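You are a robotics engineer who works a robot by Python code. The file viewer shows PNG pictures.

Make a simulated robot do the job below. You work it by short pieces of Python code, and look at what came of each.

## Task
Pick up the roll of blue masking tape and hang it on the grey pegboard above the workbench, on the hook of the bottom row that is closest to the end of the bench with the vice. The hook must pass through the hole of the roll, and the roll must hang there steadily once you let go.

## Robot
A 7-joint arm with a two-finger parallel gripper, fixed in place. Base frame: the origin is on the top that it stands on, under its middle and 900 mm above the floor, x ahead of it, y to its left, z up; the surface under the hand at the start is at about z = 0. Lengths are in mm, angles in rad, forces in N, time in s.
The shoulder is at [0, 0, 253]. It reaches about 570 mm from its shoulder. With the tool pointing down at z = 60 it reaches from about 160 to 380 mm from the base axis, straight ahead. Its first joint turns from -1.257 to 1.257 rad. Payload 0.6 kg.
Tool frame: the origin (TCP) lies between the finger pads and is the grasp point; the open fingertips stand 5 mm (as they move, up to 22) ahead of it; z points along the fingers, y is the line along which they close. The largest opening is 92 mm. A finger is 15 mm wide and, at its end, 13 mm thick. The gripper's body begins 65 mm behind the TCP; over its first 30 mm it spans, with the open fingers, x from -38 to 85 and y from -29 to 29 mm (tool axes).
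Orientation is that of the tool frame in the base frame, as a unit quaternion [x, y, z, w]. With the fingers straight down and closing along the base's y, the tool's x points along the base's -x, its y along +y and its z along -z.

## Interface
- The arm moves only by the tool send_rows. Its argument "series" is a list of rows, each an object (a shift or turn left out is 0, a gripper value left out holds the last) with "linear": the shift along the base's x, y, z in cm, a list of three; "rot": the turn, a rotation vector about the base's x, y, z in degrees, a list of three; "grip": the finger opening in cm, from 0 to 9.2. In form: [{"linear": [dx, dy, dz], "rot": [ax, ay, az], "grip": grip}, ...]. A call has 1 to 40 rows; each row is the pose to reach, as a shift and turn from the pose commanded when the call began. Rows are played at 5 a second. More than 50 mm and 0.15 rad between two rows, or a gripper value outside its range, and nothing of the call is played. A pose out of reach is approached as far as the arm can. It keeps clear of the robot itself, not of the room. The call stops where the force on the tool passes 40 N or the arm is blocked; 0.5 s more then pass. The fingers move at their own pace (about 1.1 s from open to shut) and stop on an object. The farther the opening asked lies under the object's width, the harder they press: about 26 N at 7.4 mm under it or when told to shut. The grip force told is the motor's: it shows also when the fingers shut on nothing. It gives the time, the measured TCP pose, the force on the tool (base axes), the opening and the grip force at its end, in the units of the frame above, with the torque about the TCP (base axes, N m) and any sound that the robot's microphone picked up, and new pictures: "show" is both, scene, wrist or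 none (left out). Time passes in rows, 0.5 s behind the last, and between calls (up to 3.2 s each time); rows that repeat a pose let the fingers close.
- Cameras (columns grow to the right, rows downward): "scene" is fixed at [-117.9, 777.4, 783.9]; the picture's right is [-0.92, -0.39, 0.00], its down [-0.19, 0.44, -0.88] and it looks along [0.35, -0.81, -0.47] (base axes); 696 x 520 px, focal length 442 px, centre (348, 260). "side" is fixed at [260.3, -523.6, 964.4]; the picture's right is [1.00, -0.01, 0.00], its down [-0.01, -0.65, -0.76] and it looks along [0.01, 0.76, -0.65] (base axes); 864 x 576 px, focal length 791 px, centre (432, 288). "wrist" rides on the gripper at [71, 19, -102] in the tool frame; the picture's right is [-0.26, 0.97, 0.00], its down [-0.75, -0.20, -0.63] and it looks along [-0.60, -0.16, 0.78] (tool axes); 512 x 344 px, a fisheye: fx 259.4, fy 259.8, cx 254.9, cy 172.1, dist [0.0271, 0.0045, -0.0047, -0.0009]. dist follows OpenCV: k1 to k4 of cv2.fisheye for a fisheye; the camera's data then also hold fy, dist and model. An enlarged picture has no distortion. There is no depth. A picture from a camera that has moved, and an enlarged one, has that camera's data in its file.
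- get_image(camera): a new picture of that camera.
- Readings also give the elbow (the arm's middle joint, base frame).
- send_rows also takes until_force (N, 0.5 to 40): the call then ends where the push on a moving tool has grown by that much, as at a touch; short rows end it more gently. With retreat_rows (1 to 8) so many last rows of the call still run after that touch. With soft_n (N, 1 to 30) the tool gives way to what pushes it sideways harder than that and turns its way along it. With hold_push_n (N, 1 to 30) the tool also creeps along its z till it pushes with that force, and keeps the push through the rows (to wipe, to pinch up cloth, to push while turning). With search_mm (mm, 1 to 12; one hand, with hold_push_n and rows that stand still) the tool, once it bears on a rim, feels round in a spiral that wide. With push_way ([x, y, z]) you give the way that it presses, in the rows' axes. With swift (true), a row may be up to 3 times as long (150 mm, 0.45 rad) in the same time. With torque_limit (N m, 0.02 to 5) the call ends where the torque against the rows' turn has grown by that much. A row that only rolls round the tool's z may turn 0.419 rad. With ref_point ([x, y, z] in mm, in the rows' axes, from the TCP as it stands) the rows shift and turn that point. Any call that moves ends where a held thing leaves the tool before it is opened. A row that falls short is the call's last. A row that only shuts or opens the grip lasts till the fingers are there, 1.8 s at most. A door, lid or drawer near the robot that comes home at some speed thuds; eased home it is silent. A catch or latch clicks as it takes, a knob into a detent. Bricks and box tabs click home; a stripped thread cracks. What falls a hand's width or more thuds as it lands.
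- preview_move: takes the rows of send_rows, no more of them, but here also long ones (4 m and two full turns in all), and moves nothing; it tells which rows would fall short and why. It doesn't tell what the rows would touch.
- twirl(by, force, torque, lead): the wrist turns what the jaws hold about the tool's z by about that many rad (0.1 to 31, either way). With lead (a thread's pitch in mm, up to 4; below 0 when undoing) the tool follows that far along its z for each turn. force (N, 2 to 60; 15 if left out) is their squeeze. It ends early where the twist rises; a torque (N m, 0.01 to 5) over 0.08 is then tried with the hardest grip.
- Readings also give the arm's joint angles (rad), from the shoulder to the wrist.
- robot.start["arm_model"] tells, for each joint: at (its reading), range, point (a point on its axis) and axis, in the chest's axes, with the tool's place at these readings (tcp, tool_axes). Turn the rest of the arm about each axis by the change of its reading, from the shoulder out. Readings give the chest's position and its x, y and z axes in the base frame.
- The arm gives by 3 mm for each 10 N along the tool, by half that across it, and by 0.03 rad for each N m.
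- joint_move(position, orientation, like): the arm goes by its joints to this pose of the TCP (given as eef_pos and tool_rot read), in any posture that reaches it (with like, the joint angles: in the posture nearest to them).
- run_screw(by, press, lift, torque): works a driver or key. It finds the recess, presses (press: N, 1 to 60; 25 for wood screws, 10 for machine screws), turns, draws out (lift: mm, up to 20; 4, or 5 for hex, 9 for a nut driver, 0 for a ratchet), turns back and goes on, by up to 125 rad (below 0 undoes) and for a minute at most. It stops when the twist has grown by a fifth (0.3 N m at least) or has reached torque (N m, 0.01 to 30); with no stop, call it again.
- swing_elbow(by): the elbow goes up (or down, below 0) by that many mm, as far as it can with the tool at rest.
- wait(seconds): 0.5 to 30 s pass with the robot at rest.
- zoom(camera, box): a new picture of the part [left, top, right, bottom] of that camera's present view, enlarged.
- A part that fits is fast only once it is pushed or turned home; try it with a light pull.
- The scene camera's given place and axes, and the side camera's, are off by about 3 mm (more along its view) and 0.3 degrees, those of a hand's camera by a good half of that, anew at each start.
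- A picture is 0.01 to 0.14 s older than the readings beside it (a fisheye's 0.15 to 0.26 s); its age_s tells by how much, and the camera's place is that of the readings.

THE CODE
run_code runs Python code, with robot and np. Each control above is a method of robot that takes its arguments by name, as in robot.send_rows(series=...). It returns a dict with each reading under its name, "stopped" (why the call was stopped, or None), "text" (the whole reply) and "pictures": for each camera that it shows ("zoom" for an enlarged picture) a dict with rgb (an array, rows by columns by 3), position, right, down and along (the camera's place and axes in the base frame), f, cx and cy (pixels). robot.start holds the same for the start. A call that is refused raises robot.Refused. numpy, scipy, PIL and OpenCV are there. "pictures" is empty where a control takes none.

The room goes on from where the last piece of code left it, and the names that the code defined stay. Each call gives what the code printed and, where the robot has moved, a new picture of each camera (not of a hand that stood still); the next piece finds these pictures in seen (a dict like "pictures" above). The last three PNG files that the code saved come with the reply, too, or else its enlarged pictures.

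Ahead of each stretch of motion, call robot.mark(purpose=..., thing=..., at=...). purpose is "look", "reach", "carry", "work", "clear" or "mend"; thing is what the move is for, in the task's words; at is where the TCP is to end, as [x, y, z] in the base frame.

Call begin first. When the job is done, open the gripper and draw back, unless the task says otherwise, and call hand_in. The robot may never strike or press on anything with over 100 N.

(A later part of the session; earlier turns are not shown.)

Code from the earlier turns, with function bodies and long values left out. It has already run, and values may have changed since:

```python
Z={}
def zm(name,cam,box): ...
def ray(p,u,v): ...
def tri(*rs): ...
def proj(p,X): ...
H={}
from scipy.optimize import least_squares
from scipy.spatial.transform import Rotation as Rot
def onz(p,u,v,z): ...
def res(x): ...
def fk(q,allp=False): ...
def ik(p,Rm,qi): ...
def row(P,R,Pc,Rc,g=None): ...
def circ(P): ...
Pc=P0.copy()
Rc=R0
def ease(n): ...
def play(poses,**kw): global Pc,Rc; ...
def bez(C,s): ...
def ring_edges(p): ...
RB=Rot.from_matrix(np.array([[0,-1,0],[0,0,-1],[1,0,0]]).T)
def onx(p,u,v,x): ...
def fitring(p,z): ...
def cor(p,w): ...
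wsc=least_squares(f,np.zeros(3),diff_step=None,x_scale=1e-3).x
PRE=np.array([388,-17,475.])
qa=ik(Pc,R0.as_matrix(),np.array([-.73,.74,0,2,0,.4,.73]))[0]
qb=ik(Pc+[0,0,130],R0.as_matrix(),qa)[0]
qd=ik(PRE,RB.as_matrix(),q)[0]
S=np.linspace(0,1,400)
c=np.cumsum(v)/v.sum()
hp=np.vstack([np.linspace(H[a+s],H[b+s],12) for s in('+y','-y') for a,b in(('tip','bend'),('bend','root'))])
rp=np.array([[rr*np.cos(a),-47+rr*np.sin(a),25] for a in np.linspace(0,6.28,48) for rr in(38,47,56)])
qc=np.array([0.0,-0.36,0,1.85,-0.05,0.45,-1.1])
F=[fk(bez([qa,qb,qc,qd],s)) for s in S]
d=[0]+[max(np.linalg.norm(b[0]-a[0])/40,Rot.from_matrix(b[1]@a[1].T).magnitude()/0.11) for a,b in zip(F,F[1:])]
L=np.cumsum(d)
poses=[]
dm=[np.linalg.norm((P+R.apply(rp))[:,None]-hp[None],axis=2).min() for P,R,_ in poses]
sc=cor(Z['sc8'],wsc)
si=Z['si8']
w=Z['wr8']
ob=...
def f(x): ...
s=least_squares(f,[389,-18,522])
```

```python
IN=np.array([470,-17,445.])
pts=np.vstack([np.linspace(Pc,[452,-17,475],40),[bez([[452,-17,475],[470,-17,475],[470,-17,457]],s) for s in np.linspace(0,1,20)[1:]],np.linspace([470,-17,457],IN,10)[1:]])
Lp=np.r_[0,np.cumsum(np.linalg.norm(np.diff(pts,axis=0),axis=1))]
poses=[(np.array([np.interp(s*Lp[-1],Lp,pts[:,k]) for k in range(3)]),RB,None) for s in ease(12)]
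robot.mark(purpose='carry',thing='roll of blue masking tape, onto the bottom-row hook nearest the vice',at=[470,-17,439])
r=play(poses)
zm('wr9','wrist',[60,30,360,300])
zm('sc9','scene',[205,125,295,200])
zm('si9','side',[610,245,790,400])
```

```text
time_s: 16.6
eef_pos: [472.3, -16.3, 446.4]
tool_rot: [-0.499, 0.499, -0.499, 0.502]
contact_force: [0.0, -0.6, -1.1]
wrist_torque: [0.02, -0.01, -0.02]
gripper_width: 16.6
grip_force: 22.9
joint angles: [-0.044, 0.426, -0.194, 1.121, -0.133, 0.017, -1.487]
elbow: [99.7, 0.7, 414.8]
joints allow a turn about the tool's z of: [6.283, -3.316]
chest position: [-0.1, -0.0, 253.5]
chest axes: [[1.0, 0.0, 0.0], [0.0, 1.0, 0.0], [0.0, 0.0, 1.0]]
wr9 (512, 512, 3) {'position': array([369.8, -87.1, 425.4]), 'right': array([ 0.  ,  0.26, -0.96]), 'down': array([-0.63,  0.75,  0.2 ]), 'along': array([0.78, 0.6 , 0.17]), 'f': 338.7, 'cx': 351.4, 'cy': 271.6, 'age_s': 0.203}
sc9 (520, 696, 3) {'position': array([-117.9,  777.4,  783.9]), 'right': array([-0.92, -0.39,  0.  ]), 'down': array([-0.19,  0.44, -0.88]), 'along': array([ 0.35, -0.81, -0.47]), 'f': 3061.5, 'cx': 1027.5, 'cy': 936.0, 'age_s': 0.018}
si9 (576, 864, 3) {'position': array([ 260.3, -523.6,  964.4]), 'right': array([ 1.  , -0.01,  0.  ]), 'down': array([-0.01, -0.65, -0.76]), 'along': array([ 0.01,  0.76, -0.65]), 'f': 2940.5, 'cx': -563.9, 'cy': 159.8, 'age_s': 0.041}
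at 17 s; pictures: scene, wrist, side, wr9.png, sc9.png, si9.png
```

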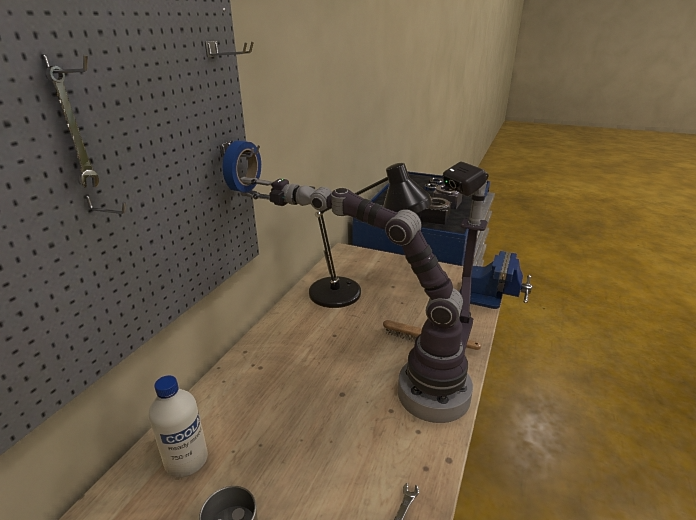

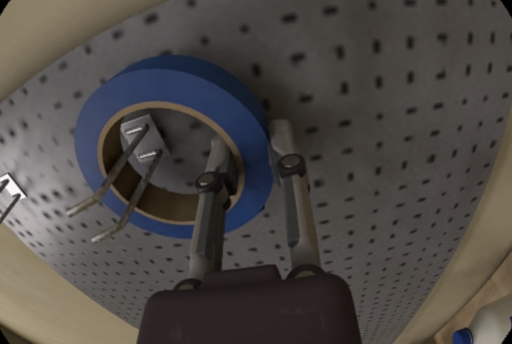

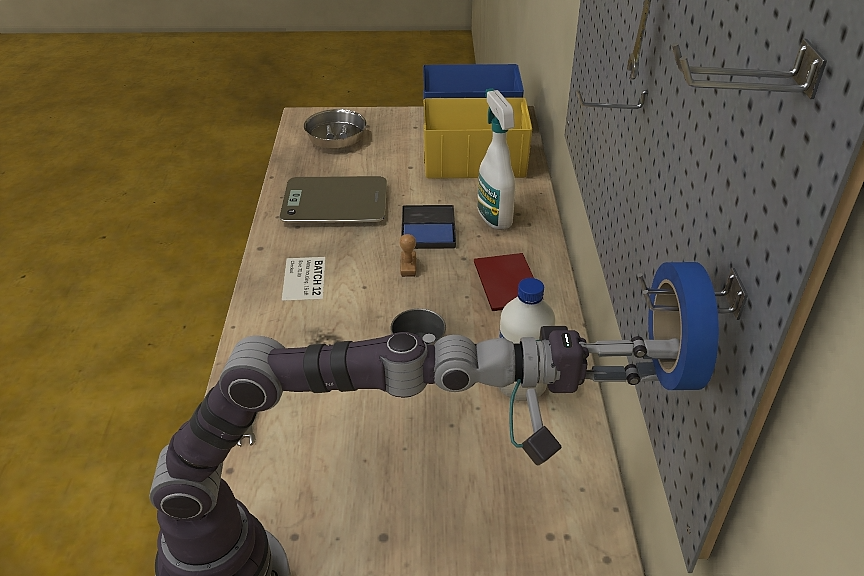

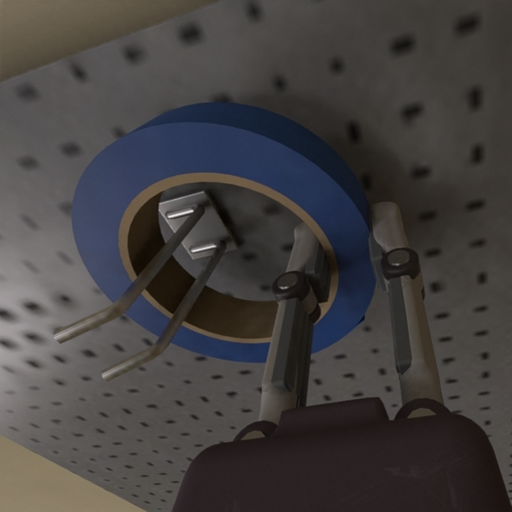

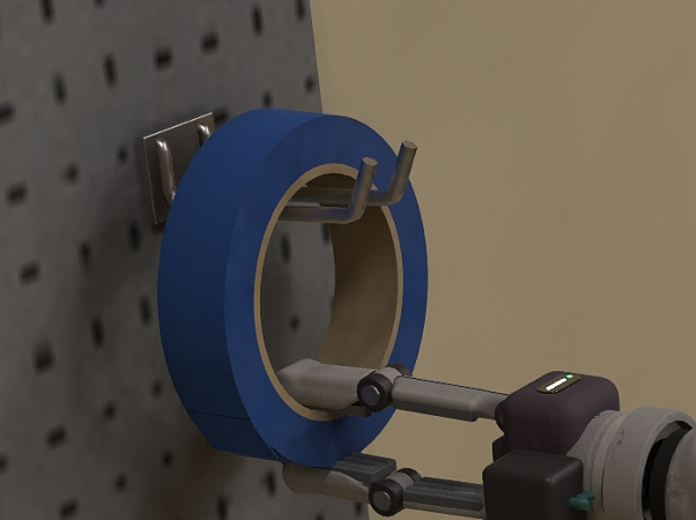

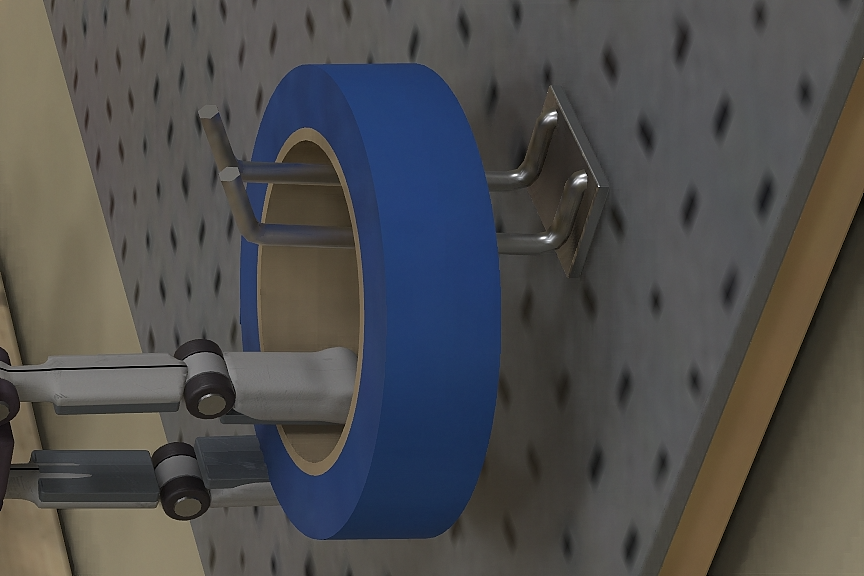

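```python
sc=cor(Z['sc9'],wsc);si=Z['si9'];w=Z['wr9']
ob=[(sc,[(338,173),(260,290),(397,282),(322,412)]),(si,[(305,139),(261,300),(359,310),(313,464)])]
s=least_squares(f,[472,-18,492]);print(s.x,np.array(s.fun))
E=ring_edges(w)
def f2(x):
    P=np.array([onx(w,*uv,x[0]) for uv in E[::3]]);d=np.hypot(P[:,1]-x[1],P[:,2]-x[2]);a=d-55.8;b=d-41.4
    return np.where(abs(a)<abs(b),a,b)
s2=least_squares(f2,[472,-18,492],loss='cauchy',f_scale=0.5);print(s2.x)
for n,uv,x in (('tip+y',(106,376),441.5),('tip-y',(58,338),441.5),('bend+y',(159,349),450),('bend-y',(118,310),450)):print(n,onx(w,*uv,x))
for c_ in (s.x,s2.x):
    print([round(c_[2]+np.sqrt(35.8**2-(y-c_[1])**2)-520.3,1) for y in(-7.8,-29.8)])
```

```text
[470.45 -19.47 491.14] [-0.17 -0.59 -0.34  0.04  0.33 -0.19 -0.1  -0.01]
[471.06 -18.86 491.72]
tip+y [441.5   -7.71 539.48]
tip-y [441.5  -29.54 539.79]
bend+y [450.    -7.76 521.71]
bend-y [450.   -29.28 522.53]
[np.float64(4.7), np.float64(5.1)]
[np.float64(5.5), np.float64(5.5)]
at 17 s; pictures: none, as the robot has not moved
```

```python
robot.mark(purpose='carry',thing='roll of blue masking tape, set down on the hook',at=[470,-17,439.3])
r=play([(IN-[0,0,dz],RB,None) for dz in (1.8,3.4,4.5,5.2,5.7)],until_force=2.5)
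zm('wr10','wrist',[60,30,360,300])
zm('sc10','scene',[205,125,295,200])
zm('si10','side',[610,245,790,400])
w=Z['wr10'];E=ring_edges(w)
print(least_squares(f2,[472,-18,487],loss='cauchy',f_scale=0.5).x)
```

```text
time_s: 18.3
eef_pos: [470.7, -15.6, 440.6]
tool_rot: [-0.499, 0.499, -0.499, 0.502]
contact_force: [1.6, 0.3, 0.1]
wrist_torque: [0.02, 0.02, -0.01]
gripper_width: 16.6
grip_force: 22.7
joint angles: [-0.047, 0.421, -0.194, 1.154, -0.129, -0.009, -1.491]
elbow: [97.7, -2.1, 415.2]
joints allow a turn about the tool's z of: [6.283, -3.316]
chest position: [-0.1, -0.0, 253.5]
chest axes: [[1.0, 0.0, 0.0], [0.0, 1.0, 0.0], [0.0, 0.0, 1.0]]
stopped in row 5: the force on the tool changed by as much as was asked; the commanded pose now lies on the row's line, as far along as the tool got
wr10 (512, 512, 3) {'position': array([368.7, -86.6, 420.8]), 'right': array([ 0.  ,  0.26, -0.96]), 'down': array([-0.63,  0.75,  0.2 ]), 'along': array([0.78, 0.6 , 0.17]), 'f': 338.7, 'cx': 351.4, 'cy': 271.6, 'age_s': 0.213}
sc10 (520, 696, 3) {'position': array([-117.9,  777.4,  783.9]), 'right': array([-0.92, -0.39,  0.  ]), 'down': array([-0.19,  0.44, -0.88]), 'along': array([ 0.35, -0.81, -0.47]), 'f': 3061.5, 'cx': 1027.5, 'cy': 936.0, 'age_s': 0.028}
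si10 (576, 864, 3) {'position': array([ 260.3, -523.6,  964.4]), 'right': array([ 1.  , -0.01,  0.  ]), 'down': array([-0.01, -0.65, -0.76]), 'along': array([ 0.01,  0.76, -0.65]), 'f': 2940.5, 'cx': -563.9, 'cy': 159.8, 'age_s': 0.018}
[470.25 -18.67 487.18]
at 18 s; pictures: scene, wrist, side, wr10.png, sc10.png, si10.png
```

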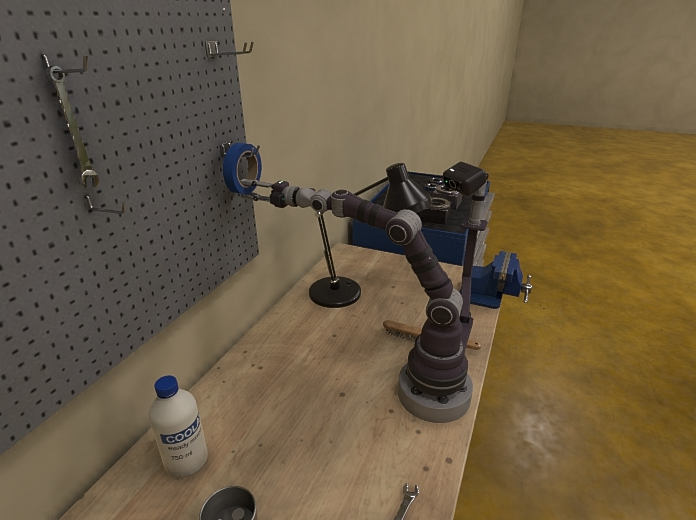

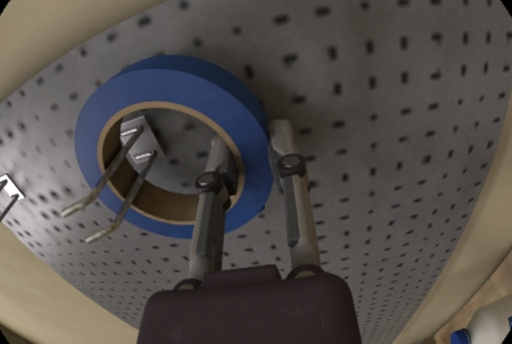

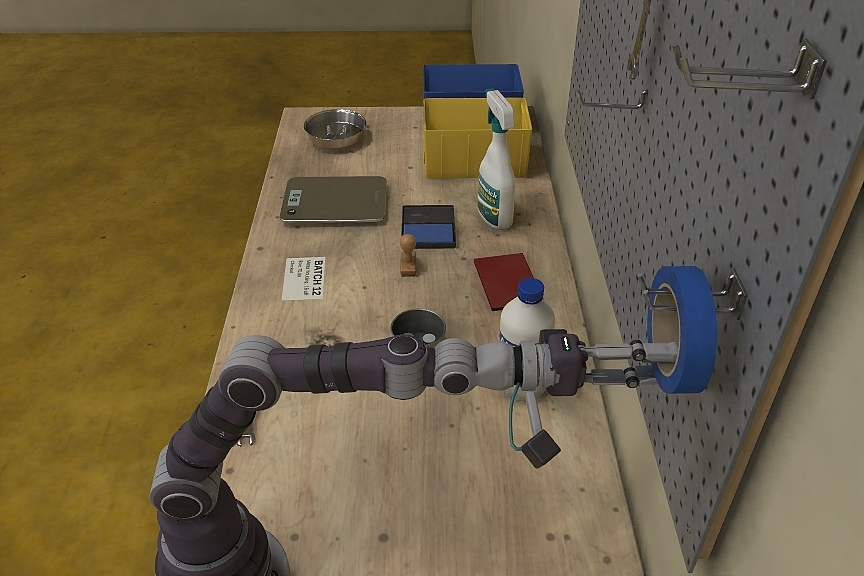

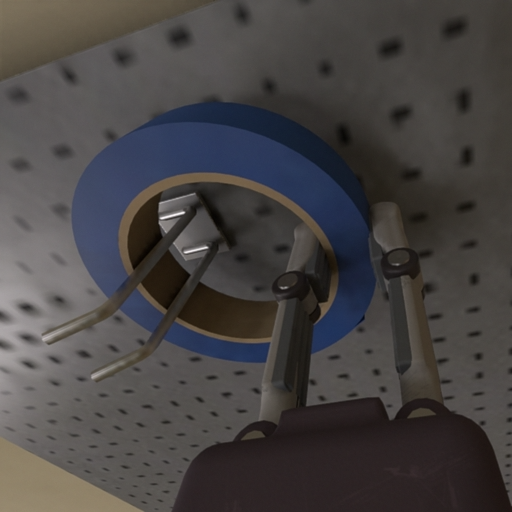

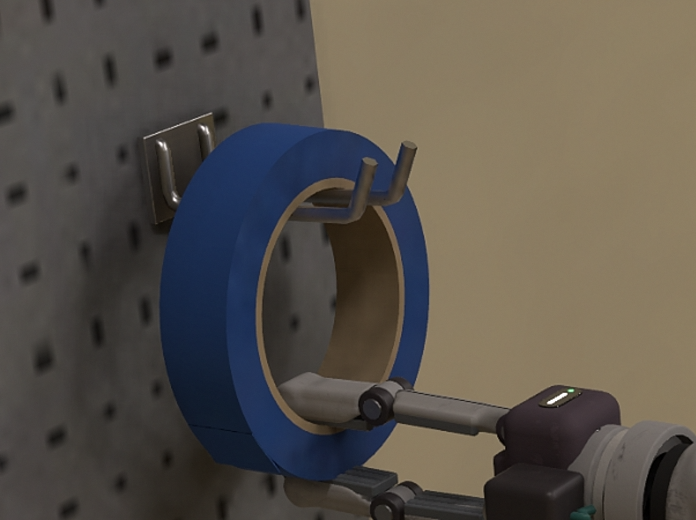

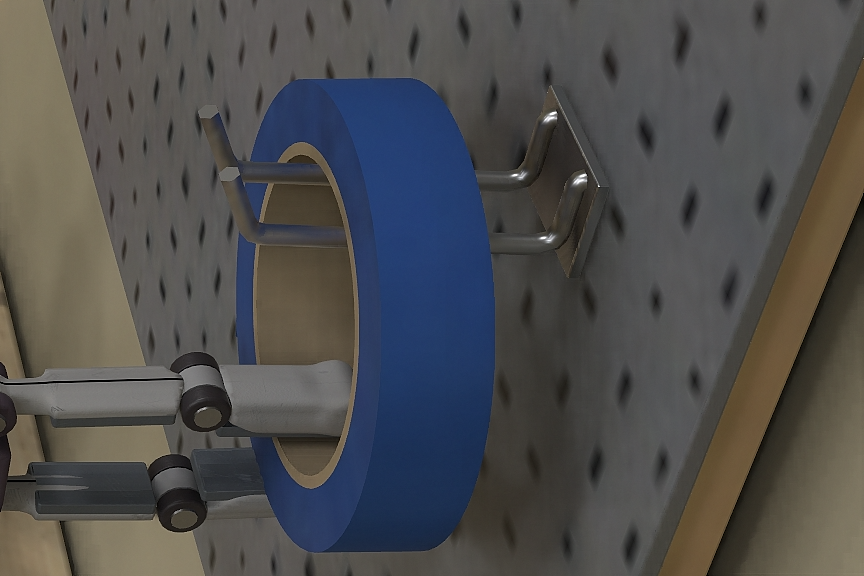

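```python
A=Pc.copy();OUT=A+[-120,0,0]
robot.mark(purpose='clear',thing='roll of blue masking tape',at=OUT.tolist())
poses=[(A,Rc,4.4)]
for s in ease(9):
    P=A+(OUT-A)*s
    poses.append((P,Rc,4.4+4.8*np.clip((s-0.4)/0.55,0,1)))
r=play(poses)
zm('wr11','wrist',[60,30,360,300])
zm('sc11','scene',[205,125,295,200])
zm('si11','side',[610,245,790,400])
```

```text
time_s: 21.4
eef_pos: [352.3, -17.8, 440.0]
tool_rot: [-0.499, 0.499, -0.5, 0.501]
contact_force: [0.0, -0.9, 0.6]
wrist_torque: [0.0, -0.03, -0.02]
gripper_width: 91.8
grip_force: 0.0
joint angles: [-0.103, -0.243, -0.175, 1.941, -0.066, -0.133, -1.621]
elbow: [-22.7, -6.0, 440.6]
joints allow a turn about the tool's z of: [4.712, -1.396]
chest position: [-0.1, -0.0, 253.5]
chest axes: [[1.0, 0.0, 0.0], [0.0, 1.0, 0.0], [0.0, 0.0, 1.0]]
wr11 (512, 512, 3) {'position': array([249.5, -86.6, 421.9]), 'right': array([ 0.  ,  0.26, -0.96]), 'down': array([-0.63,  0.75,  0.2 ]), 'along': array([0.78, 0.6 , 0.17]), 'f': 338.7, 'cx': 351.4, 'cy': 271.6, 'age_s': 0.2}
sc11 (520, 696, 3) {'position': array([-117.9,  777.4,  783.9]), 'right': array([-0.92, -0.39,  0.  ]), 'down': array([-0.19,  0.44, -0.88]), 'along': array([ 0.35, -0.81, -0.47]), 'f': 3061.5, 'cx': 1027.5, 'cy': 936.0, 'age_s': 0.048}
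si11 (576, 864, 3) {'position': array([ 260.3, -523.6,  964.4]), 'right': array([ 1.  , -0.01,  0.  ]), 'down': array([-0.01, -0.65, -0.76]), 'along': array([ 0.01,  0.76, -0.65]), 'f': 2940.5, 'cx': -563.9, 'cy': 159.8, 'age_s': 0.038}
at 21 s; pictures: scene, wrist, side, wr11.png, sc11.png, si11.png
```

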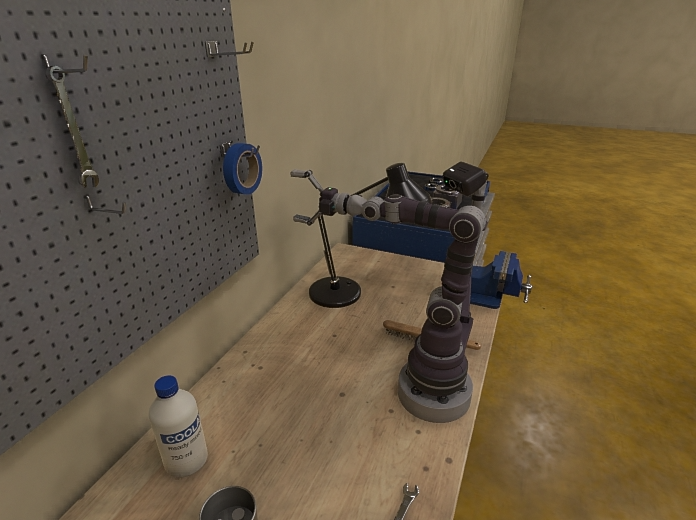

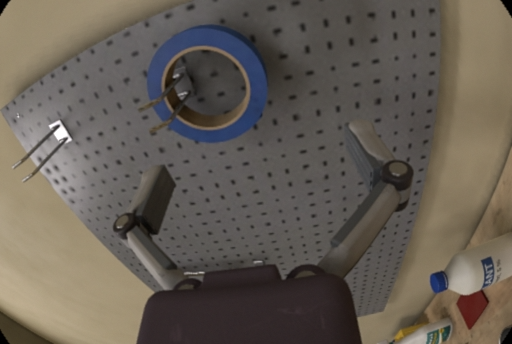

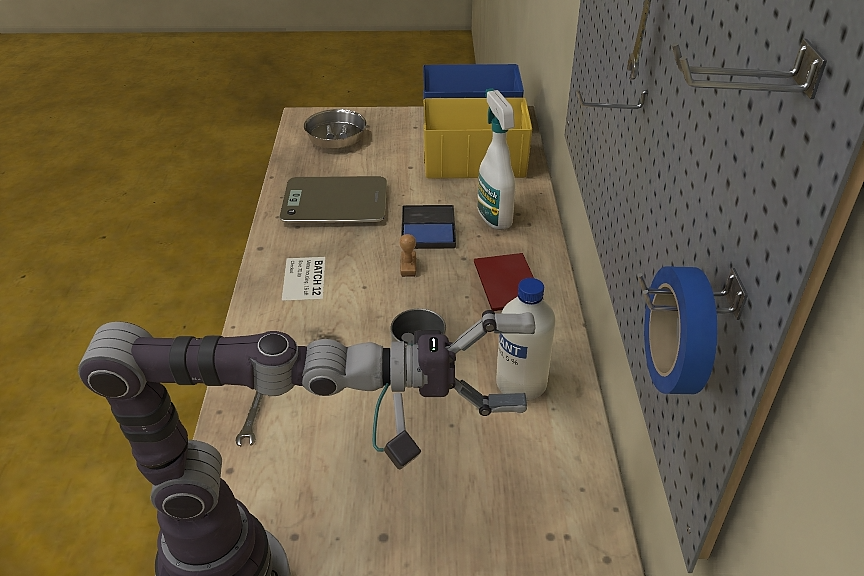

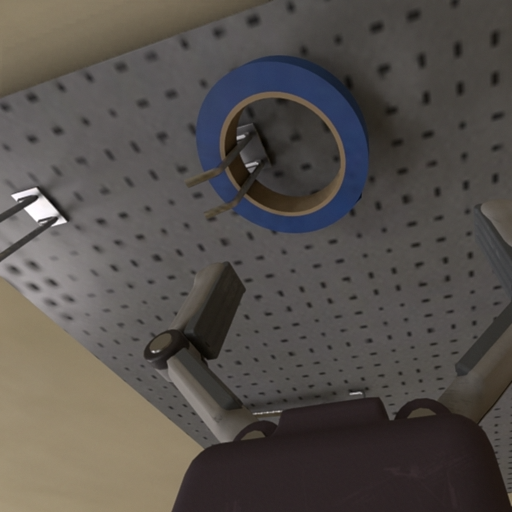

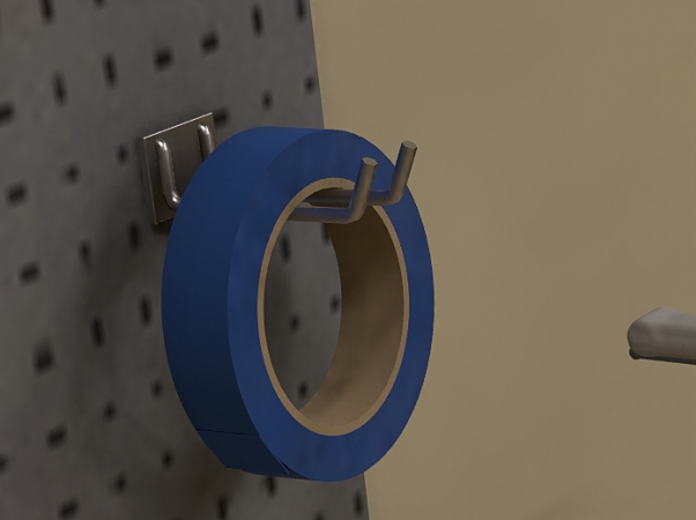

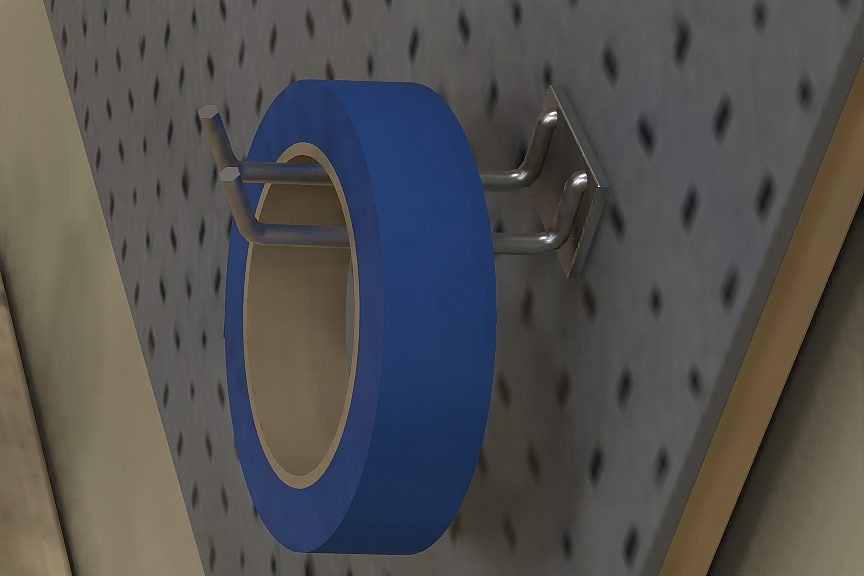

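```python
print(robot.wait(seconds=2)['text'])
zm('si12','side',[610,245,790,400])
for n in('si11','si12'):
    im=Z[n]['rgb'].astype(float);m=(im[...,2]-im[...,0])>20
    print(n,m.sum(),np.argwhere(m).mean(0))
```

```text
time_s: 23.4
eef_pos: [352.3, -17.9, 440.0]
tool_rot: [-0.499, 0.499, -0.5, 0.501]
contact_force: [-0.3, -0.3, -0.8]
mean force: [-0.03, 0.05, 0.04]
wrist_torque: [-0.01, 0.02, 0.0]
gripper_width: 91.8
grip_force: 0.0
joint angles: [-0.103, -0.243, -0.175, 1.939, -0.066, -0.131, -1.621]
elbow: [-22.7, -6.0, 440.6]
chest position: [-0.1, -0.0, 253.5]
chest axes: [[1.0, 0.0, 0.0], [0.0, 1.0, 0.0], [0.0, 0.0, 1.0]]
si12 (576, 864, 3) {'position': array([ 260.3, -523.6,  964.4]), 'right': array([ 1.  , -0.01,  0.  ]), 'down': array([-0.01, -0.65, -0.76]), 'along': array([ 0.01,  0.76, -0.65]), 'f': 2940.5, 'cx': -563.9, 'cy': 159.8, 'age_s': 0.029}
si11 78871 [318.85 384.39]
si12 78873 [318.88 384.39]
at 23 s; pictures: scene, wrist, side, si12.png
```

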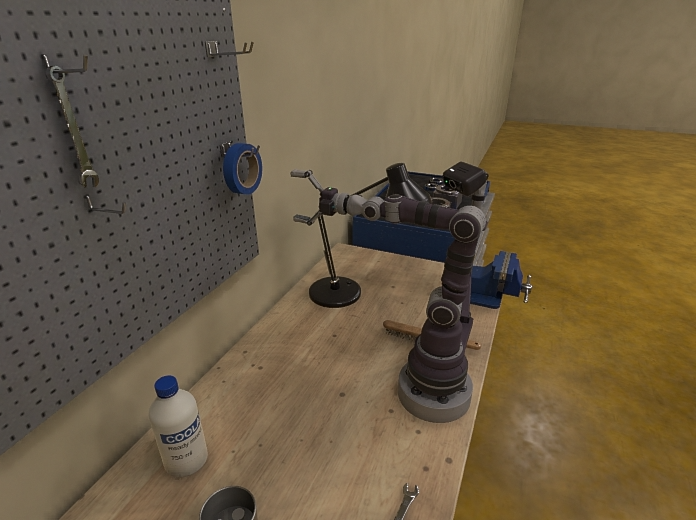

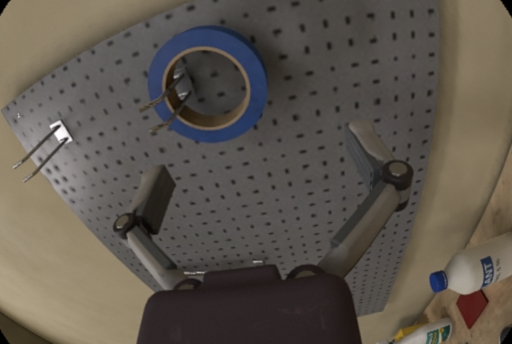

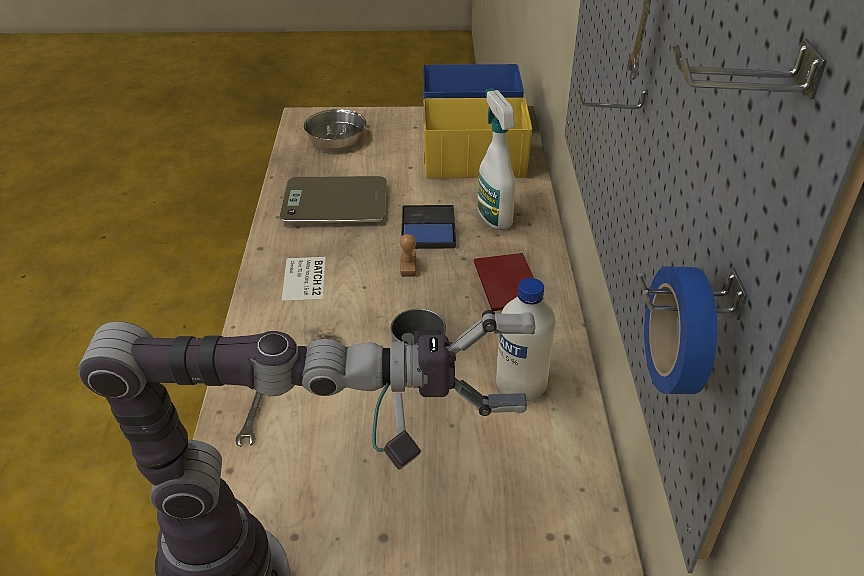

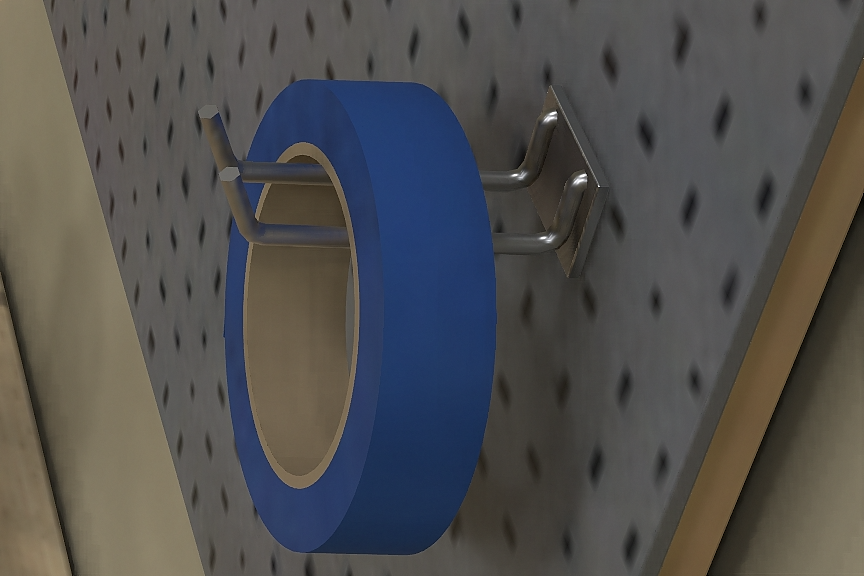

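Request:
hand_in()

```text
Handed in.
```

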